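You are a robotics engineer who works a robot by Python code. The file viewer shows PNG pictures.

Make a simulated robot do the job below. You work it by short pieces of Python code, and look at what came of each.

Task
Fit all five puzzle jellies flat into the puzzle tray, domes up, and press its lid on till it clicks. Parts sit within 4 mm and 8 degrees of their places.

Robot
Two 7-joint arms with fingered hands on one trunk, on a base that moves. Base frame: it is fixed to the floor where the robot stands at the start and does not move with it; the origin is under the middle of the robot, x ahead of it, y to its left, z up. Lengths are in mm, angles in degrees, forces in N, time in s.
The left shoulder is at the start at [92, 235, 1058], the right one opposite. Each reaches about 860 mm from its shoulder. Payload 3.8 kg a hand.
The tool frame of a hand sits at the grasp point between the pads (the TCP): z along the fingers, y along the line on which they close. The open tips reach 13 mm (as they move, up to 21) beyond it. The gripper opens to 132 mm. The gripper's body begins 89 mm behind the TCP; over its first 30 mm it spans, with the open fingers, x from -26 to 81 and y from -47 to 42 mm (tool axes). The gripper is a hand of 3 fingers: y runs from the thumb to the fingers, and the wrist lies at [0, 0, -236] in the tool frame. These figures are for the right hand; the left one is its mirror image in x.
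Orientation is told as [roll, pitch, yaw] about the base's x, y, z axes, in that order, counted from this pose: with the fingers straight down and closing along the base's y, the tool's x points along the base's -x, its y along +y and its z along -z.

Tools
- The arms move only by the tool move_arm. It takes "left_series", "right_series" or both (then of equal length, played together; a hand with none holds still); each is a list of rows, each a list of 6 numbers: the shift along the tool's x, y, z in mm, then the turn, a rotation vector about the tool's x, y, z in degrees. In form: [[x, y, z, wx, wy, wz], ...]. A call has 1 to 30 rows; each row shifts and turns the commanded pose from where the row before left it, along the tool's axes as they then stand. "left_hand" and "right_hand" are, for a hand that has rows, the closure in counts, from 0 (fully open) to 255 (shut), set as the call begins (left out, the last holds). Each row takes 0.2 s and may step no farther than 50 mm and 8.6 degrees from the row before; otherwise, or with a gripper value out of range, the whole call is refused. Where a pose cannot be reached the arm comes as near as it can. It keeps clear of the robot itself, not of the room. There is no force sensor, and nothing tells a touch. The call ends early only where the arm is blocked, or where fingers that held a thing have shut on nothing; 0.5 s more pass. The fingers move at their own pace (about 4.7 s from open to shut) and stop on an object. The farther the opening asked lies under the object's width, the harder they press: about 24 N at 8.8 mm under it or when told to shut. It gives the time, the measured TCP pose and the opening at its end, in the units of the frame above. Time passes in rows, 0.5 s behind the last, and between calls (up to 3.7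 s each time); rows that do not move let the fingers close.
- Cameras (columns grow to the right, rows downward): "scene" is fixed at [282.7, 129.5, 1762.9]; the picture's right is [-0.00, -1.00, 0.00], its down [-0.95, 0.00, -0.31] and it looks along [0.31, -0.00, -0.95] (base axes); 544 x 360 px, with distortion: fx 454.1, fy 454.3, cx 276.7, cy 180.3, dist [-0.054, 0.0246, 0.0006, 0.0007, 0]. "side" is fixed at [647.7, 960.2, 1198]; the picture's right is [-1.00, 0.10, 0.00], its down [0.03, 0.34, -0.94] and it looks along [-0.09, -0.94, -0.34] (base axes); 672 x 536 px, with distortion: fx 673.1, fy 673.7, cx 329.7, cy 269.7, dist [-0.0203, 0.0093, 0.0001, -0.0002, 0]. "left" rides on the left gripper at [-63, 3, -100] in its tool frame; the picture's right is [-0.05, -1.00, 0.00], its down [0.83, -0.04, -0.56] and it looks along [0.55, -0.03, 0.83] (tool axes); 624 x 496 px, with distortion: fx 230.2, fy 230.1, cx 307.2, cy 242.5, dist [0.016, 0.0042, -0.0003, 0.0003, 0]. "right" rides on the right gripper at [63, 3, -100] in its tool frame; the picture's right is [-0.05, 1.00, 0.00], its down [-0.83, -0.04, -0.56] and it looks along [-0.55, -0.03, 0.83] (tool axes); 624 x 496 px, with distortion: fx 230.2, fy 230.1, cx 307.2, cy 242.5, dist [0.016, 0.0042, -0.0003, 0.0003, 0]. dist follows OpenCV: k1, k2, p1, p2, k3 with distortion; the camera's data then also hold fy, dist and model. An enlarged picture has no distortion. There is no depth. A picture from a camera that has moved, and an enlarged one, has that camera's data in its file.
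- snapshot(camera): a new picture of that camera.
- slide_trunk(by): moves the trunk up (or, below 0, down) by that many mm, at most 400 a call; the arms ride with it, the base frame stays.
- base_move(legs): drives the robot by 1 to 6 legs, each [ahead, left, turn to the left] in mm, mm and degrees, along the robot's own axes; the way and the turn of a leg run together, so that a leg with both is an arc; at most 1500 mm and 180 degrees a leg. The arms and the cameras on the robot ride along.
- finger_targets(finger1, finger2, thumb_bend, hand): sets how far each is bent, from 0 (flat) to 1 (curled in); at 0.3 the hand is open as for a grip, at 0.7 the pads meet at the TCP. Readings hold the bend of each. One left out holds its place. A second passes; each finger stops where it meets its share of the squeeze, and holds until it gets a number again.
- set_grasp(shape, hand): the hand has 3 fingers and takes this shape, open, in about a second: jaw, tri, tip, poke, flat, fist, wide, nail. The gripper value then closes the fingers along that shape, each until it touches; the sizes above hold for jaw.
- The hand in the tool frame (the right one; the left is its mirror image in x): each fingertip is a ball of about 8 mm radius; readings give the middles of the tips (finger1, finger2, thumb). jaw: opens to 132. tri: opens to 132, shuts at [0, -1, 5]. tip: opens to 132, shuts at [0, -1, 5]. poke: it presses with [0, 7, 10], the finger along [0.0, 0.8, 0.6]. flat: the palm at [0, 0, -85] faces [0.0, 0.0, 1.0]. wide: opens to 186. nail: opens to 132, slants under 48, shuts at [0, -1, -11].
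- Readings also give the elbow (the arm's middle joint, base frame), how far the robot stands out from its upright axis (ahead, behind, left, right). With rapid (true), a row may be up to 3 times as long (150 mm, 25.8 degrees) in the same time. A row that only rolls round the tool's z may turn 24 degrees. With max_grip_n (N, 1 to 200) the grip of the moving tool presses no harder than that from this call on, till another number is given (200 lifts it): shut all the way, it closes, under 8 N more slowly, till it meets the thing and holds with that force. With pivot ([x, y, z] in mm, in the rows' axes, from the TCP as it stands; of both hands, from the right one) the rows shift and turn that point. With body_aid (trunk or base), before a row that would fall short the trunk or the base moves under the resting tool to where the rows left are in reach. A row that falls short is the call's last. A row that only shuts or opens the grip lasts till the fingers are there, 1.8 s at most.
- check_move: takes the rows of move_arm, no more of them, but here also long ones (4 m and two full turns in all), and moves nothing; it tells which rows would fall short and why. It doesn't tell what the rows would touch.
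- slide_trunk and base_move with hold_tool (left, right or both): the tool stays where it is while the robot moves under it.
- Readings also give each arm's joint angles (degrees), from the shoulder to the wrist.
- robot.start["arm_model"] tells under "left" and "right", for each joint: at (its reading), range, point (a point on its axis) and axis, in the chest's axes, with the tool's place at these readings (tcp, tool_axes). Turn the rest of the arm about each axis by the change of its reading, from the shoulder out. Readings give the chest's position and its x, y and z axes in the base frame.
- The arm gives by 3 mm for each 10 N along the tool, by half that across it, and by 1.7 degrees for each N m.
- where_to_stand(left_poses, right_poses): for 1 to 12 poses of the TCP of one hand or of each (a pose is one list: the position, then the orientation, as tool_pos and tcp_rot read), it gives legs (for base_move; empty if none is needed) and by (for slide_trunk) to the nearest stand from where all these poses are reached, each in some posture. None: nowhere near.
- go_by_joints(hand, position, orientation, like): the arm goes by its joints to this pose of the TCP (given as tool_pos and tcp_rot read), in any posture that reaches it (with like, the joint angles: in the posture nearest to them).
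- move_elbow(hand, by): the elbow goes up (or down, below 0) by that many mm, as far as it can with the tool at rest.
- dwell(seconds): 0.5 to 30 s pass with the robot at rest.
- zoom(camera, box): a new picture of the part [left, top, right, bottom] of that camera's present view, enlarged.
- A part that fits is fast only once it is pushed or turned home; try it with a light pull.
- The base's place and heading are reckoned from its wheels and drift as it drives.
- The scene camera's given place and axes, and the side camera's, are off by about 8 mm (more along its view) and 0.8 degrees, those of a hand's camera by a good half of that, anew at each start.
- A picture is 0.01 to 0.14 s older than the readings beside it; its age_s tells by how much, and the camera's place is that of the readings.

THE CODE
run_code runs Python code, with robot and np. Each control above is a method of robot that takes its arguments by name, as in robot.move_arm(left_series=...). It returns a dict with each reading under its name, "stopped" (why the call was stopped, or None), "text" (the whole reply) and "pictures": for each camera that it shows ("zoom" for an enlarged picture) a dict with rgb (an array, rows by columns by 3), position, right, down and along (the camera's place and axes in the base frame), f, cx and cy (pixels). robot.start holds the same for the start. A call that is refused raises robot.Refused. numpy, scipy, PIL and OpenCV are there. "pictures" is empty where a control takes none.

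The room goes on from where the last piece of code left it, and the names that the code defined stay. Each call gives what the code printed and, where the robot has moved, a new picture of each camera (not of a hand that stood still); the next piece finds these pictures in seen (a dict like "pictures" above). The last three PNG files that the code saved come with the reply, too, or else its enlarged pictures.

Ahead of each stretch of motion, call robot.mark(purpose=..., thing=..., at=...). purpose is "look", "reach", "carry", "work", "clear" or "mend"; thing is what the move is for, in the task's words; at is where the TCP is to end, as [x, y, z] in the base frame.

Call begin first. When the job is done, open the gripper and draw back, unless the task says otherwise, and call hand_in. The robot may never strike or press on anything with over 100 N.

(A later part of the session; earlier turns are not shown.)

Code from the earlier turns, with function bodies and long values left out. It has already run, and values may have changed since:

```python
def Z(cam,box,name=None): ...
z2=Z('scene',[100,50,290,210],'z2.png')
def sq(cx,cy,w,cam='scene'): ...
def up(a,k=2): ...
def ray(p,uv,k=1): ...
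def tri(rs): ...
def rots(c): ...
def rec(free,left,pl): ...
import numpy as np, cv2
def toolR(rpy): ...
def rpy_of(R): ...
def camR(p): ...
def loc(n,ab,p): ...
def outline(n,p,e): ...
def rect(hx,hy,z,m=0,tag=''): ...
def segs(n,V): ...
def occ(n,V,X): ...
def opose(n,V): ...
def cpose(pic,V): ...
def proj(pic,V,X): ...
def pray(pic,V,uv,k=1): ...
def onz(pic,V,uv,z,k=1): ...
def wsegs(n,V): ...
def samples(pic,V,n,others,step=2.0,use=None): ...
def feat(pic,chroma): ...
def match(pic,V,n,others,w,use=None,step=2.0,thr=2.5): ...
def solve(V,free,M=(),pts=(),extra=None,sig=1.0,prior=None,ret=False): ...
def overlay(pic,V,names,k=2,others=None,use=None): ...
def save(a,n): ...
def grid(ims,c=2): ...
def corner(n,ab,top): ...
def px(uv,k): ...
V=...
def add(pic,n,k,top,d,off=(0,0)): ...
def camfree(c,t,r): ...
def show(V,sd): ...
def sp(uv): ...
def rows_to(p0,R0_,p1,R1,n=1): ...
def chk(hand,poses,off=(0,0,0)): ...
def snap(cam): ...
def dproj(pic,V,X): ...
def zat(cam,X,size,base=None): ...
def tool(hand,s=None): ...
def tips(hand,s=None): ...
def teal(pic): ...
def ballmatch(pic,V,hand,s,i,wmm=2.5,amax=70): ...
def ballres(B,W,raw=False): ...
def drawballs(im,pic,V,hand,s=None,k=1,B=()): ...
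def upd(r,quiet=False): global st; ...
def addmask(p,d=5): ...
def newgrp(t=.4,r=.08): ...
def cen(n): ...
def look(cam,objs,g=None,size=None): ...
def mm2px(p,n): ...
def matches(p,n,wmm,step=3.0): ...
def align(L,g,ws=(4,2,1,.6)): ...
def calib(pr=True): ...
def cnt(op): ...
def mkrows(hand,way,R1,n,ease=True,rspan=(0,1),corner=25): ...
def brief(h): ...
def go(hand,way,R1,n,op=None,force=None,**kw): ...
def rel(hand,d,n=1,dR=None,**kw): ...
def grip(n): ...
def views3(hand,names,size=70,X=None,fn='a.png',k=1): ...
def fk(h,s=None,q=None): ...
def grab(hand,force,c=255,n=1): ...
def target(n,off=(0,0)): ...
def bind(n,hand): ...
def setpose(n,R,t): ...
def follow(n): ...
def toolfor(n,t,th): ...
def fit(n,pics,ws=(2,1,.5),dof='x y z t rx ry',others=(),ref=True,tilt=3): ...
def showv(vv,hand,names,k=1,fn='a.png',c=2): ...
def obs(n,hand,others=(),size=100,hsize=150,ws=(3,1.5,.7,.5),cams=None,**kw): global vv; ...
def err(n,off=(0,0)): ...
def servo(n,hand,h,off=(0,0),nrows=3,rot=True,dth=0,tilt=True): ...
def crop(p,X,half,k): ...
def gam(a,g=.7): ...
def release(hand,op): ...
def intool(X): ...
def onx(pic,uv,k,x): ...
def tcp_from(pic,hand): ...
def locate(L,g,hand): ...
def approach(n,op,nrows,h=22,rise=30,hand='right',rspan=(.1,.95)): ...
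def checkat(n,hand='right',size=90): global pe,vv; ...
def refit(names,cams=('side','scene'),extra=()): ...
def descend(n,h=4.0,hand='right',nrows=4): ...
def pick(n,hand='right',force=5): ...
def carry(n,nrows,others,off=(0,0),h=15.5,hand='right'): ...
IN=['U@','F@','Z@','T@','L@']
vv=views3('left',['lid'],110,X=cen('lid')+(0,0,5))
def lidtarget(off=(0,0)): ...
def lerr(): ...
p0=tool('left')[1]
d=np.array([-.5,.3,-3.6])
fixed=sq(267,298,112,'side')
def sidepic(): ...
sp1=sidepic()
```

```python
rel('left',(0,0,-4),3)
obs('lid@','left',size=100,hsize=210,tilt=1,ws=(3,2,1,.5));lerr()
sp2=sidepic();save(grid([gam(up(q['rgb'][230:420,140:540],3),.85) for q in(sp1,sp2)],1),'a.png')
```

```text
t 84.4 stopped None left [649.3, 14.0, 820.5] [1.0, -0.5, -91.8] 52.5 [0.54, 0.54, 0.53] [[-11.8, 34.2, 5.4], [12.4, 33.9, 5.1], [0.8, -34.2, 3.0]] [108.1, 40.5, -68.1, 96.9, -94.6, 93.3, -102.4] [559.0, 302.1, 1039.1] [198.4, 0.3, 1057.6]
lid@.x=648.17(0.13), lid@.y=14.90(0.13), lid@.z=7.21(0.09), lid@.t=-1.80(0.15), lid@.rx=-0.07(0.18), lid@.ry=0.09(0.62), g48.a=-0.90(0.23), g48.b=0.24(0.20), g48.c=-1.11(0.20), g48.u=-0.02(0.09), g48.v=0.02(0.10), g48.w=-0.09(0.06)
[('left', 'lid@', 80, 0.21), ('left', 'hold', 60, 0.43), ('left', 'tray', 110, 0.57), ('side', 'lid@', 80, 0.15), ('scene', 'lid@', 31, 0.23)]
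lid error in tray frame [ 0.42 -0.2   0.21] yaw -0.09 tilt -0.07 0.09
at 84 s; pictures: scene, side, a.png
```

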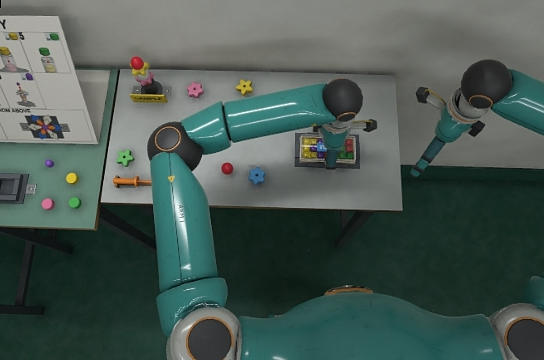

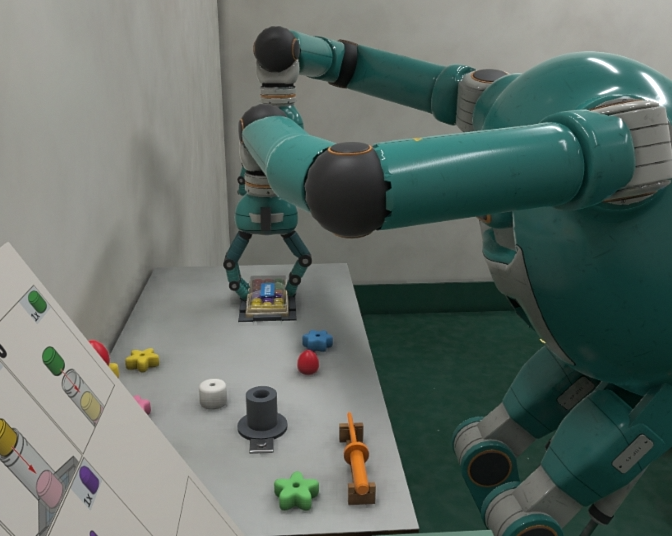

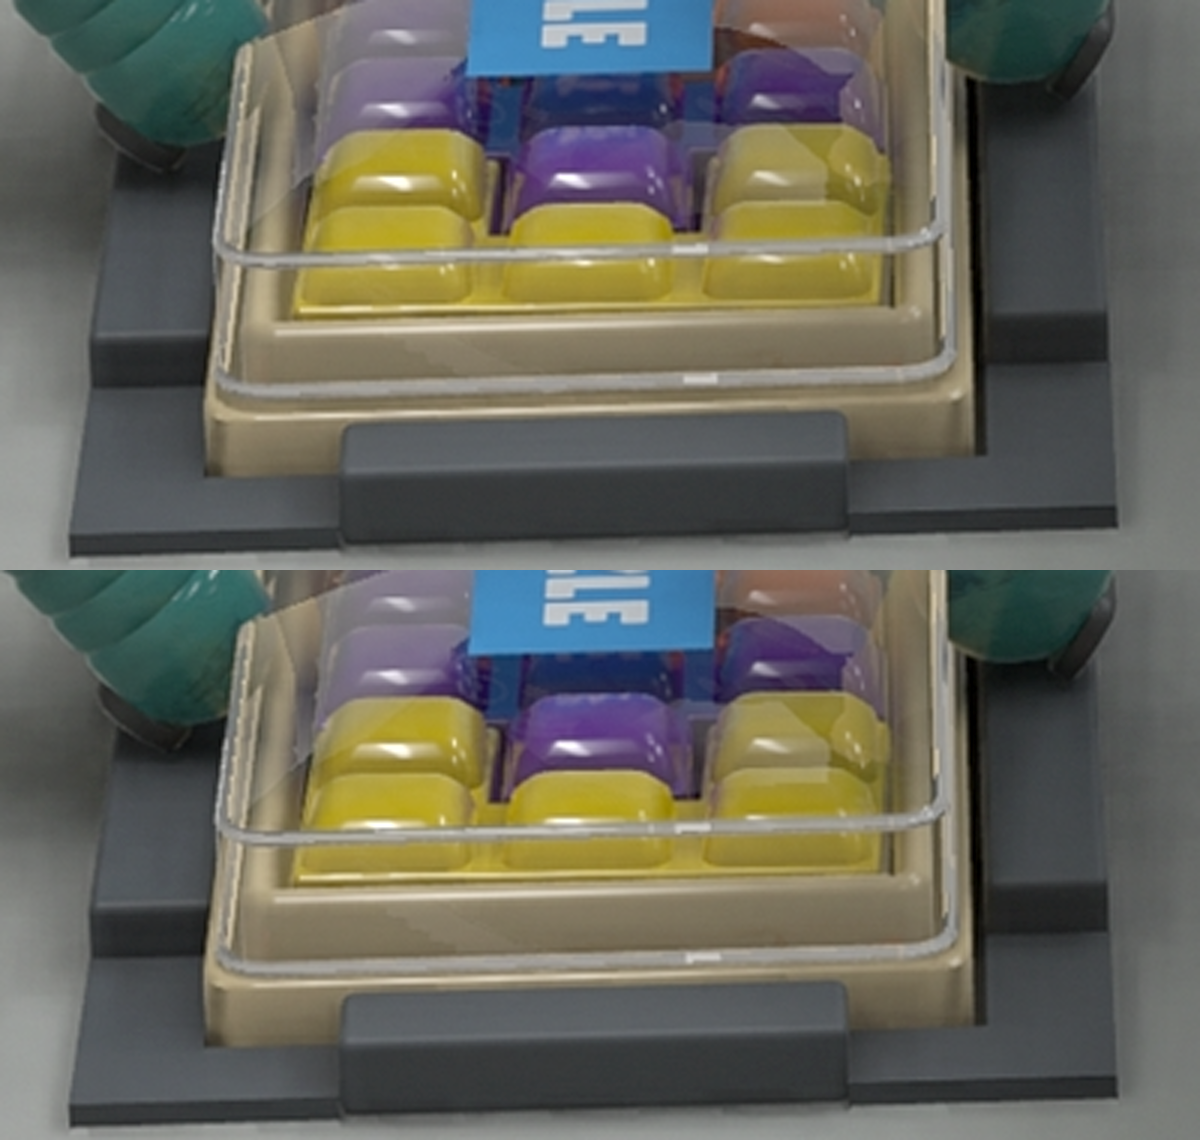

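```python
robot.mark(purpose='work',thing='lid',at=[649,15,824])
rel('left',(0,0,11.7),5,force=12)
V['lid@.z']+=2
obs('lid@','left',size=100,hsize=210,tilt=1,ws=(3,2,1,.5));lerr()
sp3=sidepic();save(grid([gam(up(q['rgb'][230:420,140:540],3),.85) for q in(sp2,sp3)],1),'a.png')
```

```text
t 85.9 stopped None left [648.9, 15.8, 825.5] [0.8, -0.5, -91.7] 53.4 [0.54, 0.54, 0.53] [[-11.8, 34.2, 5.4], [12.4, 33.9, 5.1], [0.6, -36.3, 4.7]] [108.5, 40.7, -67.9, 97.0, -94.0, 93.8, -102.4] [562.0, 305.3, 1041.1] [200.6, -0.2, 1055.9]
lid@.x=647.92(0.13), lid@.y=15.53(0.12), lid@.z=9.84(0.09), lid@.t=-1.85(0.15), lid@.rx=-0.33(0.19), lid@.ry=0.18(0.62), g49.a=-0.04(0.23), g49.b=0.89(0.21), g49.c=-0.07(0.18), g49.u=0.06(0.08), g49.v=0.02(0.10), g49.w=-0.05(0.06)
[('left', 'lid@', 80, 0.23), ('left', 'hold', 60, 0.2), ('left', 'tray', 114, 0.35), ('side', 'lid@', 80, 0.04), ('scene', 'lid@', 32, 0.23)]
lid error in tray frame [0.15 0.42 2.84] yaw -0.15 tilt -0.33 0.18
at 86 s; pictures: scene, left, side, a.png
```

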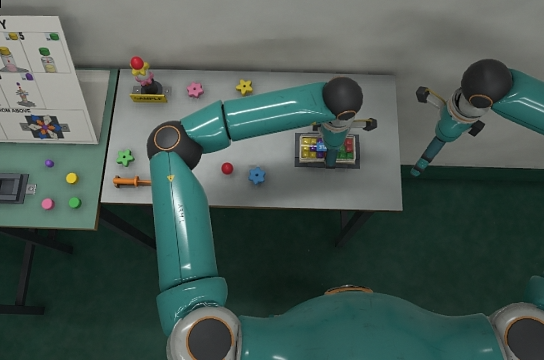

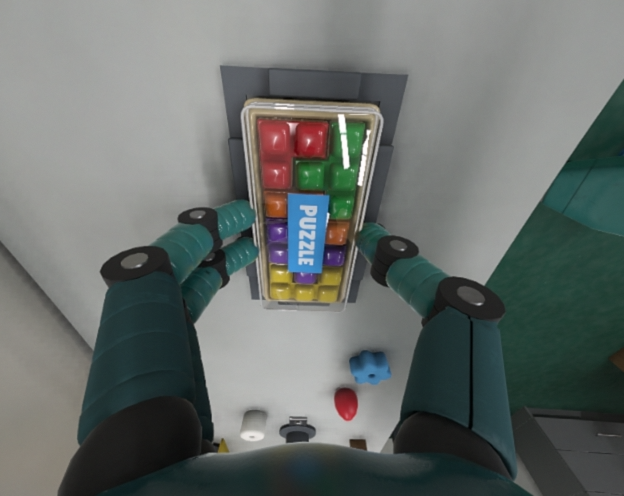

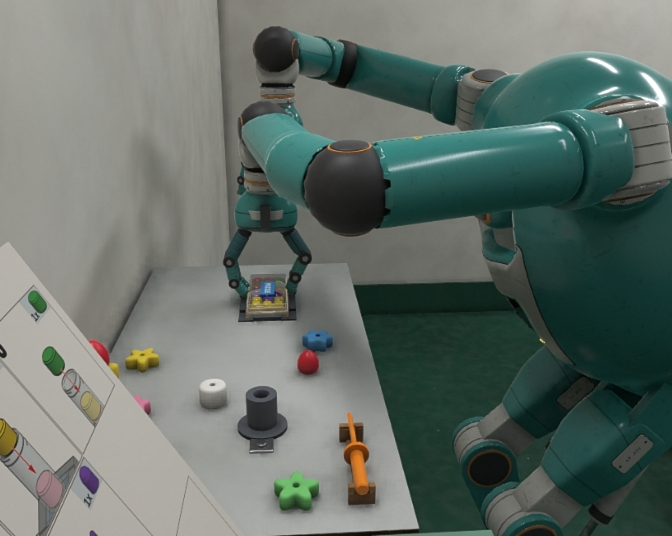

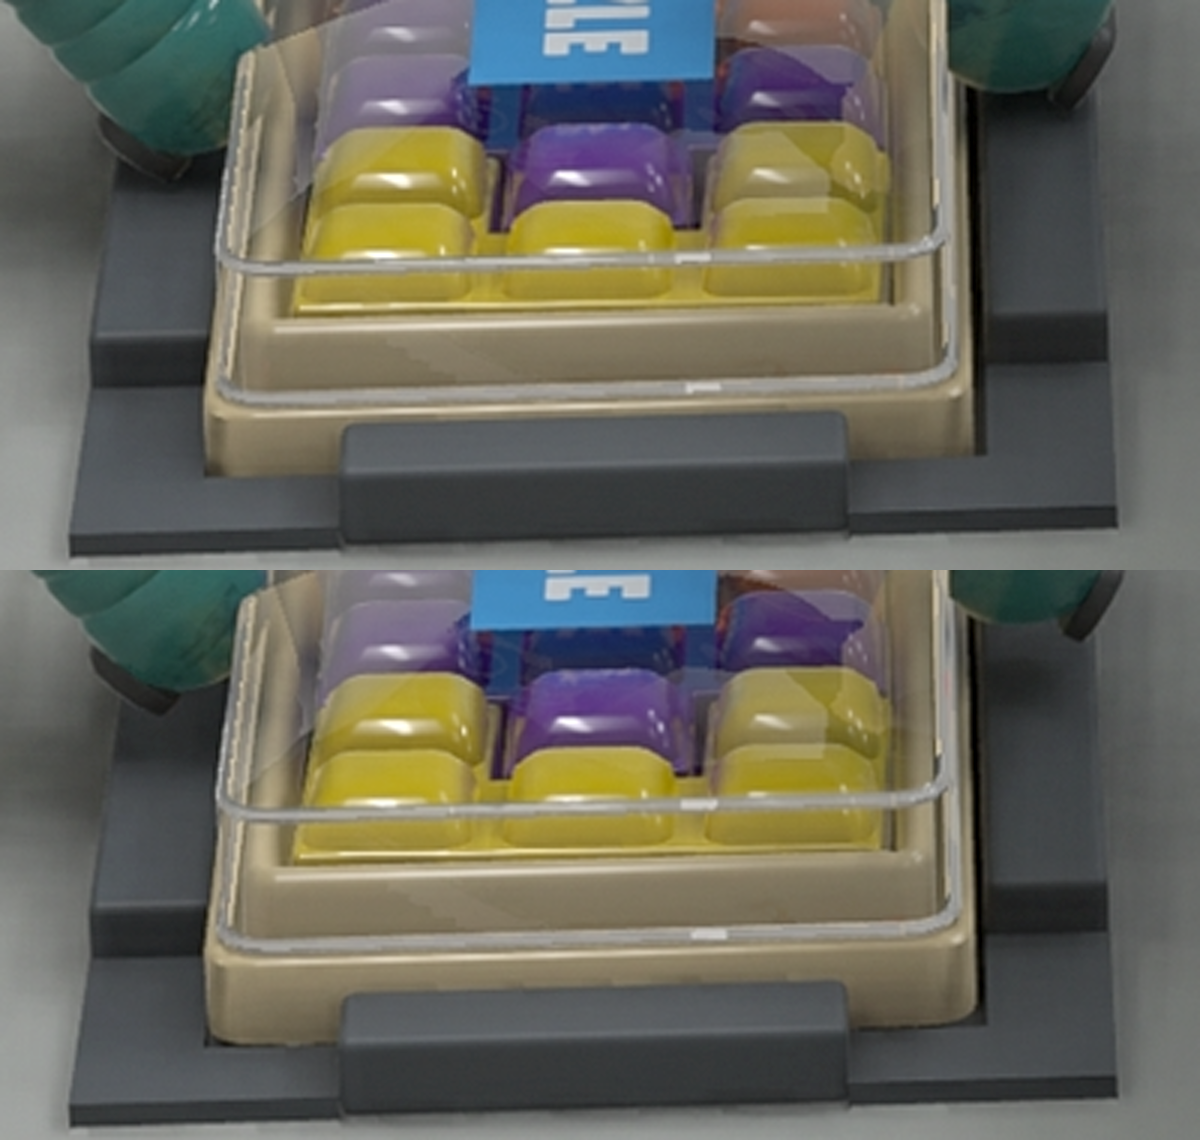

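```python
rel('left',(0,0,-3.0),3)
robot.mark(purpose='clear',thing='lid',at=[590,220,970])
release('left',68)
p0=tool('left')[1]
go('left',[p0+(0,0,75),(590,220,970)],-75,12,op=132.2,corner=40,rspan=(.2,1))
V['lid@.z']=7.2
obs('lid@',None,size=100,tilt=1,ws=(2,1,.5));lerr();refit(IN)
a=zat('scene',cen('tray'),60);b=sidepic()
save(grid([up(a['rgb'],2),up(b['rgb'][100:440,70:614],2)],1),'a.png')
s1=snap('scene')['rgb'];s0=robot.start['pictures']['scene']['rgb']
n1=Z('scene',[100,50,290,210]);save(grid([z2['rgb'],n1['rgb']]),'c.png')
```

```text
t 86.9 stopped None left [648.8, 16.1, 822.8] [0.8, -0.5, -91.7] 53.4 [0.54, 0.54, 0.53] [[-11.8, 34.2, 5.4], [12.4, 33.9, 5.1], [0.6, -36.3, 4.7]] [108.2, 40.6, -68.0, 97.1, -94.3, 93.5, -102.3] [562.8, 304.8, 1038.1] [200.5, -0.2, 1055.9]
t 88.0 stopped None left [648.8, 16.2, 822.8] [0.8, -0.5, -91.7] 66.5 [0.5, 0.5, 0.5] [[-12.2, 41.2, 4.7], [12.0, 40.8, 4.4], [-0.2, -42.3, 4.2]] [108.2, 40.6, -68.0, 97.1, -94.3, 93.5, -102.4] [562.8, 304.8, 1038.1] [200.5, -0.2, 1055.9]
t 90.8 stopped None left [587.4, 218.0, 969.3] [0.1, 0.1, -74.9] 132.0 [0.3, 0.3, 0.3] [[-12.1, 73.9, 5.1], [11.9, 74.0, 4.8], [0.2, -74.8, 4.4]] [114.3, 79.9, -57.8, 117.5, -70.5, 102.7, -97.5] [455.2, 473.0, 1131.3] [200.3, 1.5, 1054.0]
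lid@.x=647.73(0.13), lid@.y=15.56(0.13), lid@.z=7.22(0.10), lid@.t=-1.79(0.17), lid@.rx=-0.12(0.19), lid@.ry=0.12(0.58)
[('side', 'lid@', 80, 0.04), ('scene', 'lid@', 80, 0.04)]
lid error in tray frame [-0.04  0.44  0.22] yaw -0.09 tilt -0.12 0.12
tray [647.81, 15.43, -1.65]
U@ error in tray frame [-0.27  0.21  0.  ] yaw -1.82 tilt 0 0
F@ error in tray frame [-0.48 -0.57  0.  ] yaw -0.38 tilt 0 0
Z@ error in tray frame [-0.16  0.5   0.  ] yaw -0.17 tilt 0 0
T@ error in tray frame [-0.46  1.42  0.  ] yaw 0.58 tilt 0 0
L@ error in tray frame [0.24 0.21 0.  ] yaw -0.31 tilt 0 0
at 91 s; pictures: scene, left, side, a.png, c.png
```

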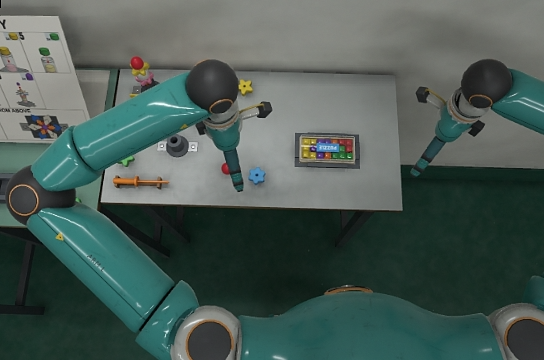

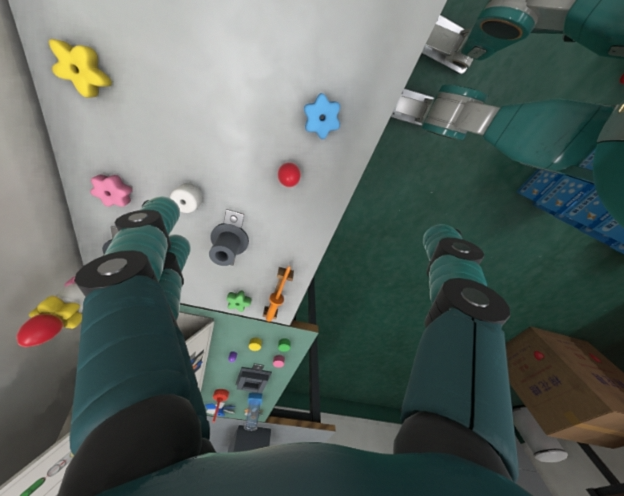

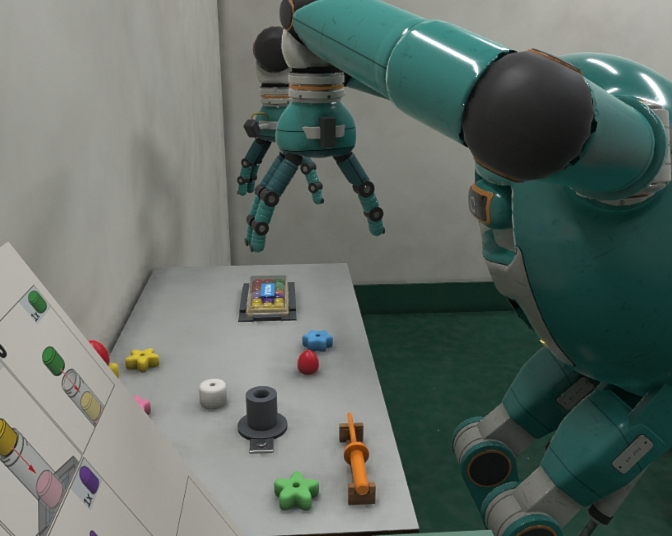

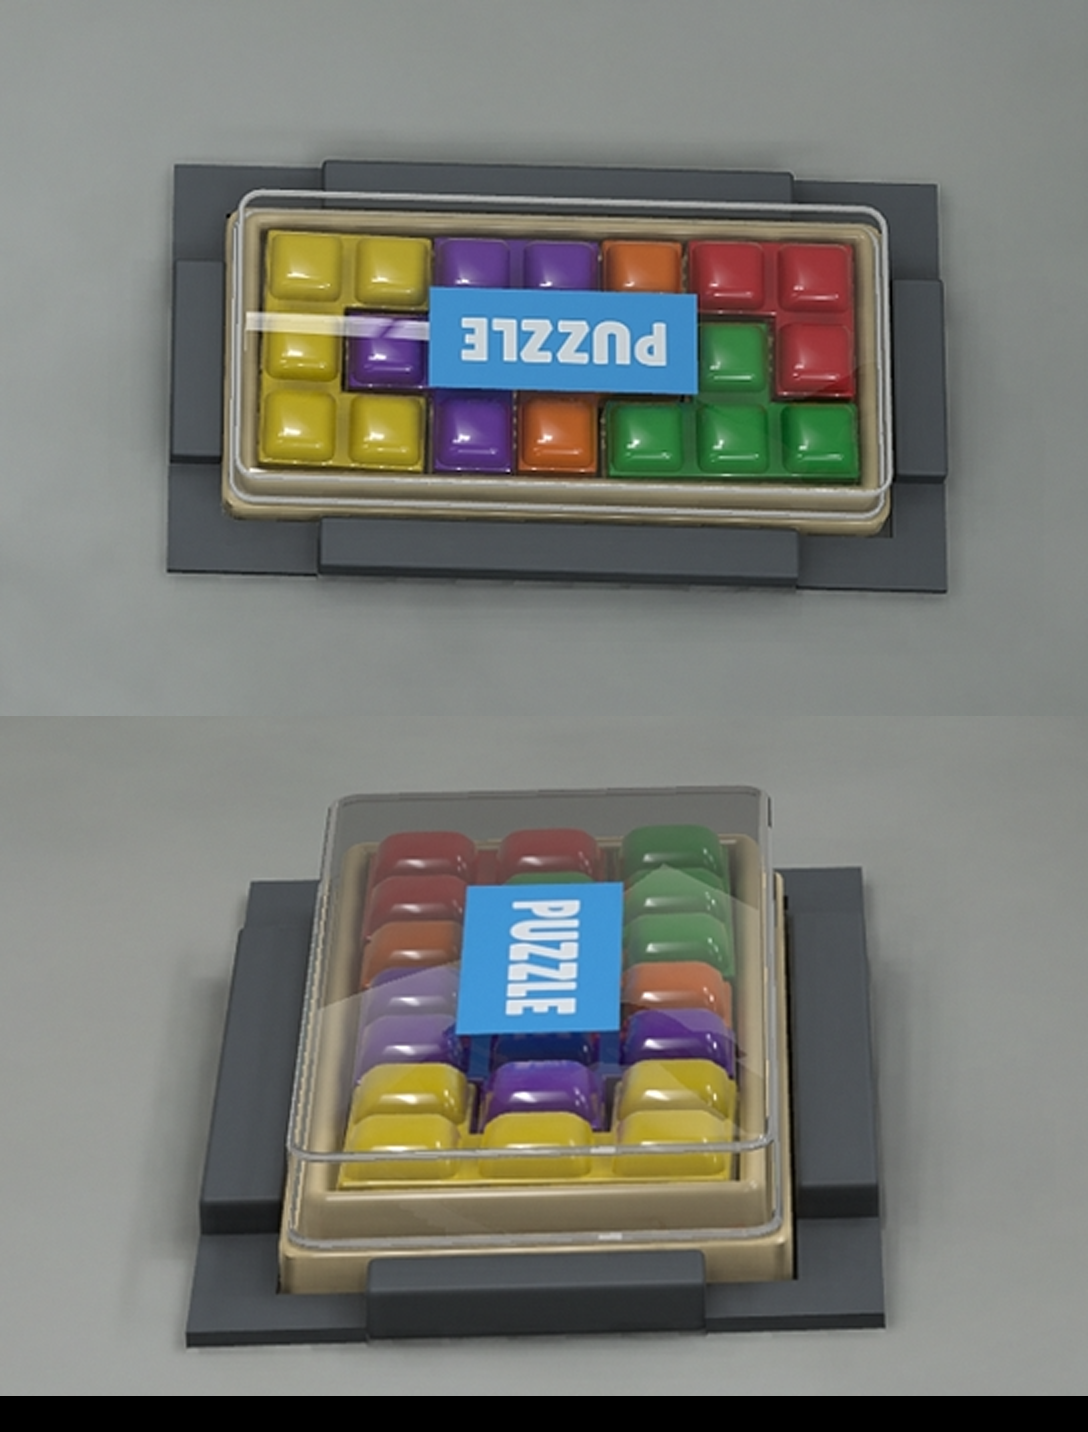

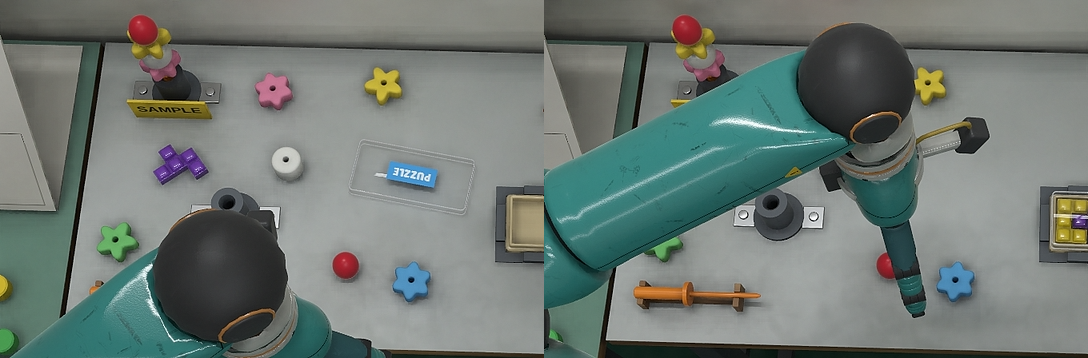

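Request:
hand_in()

```text
Handed in.
```

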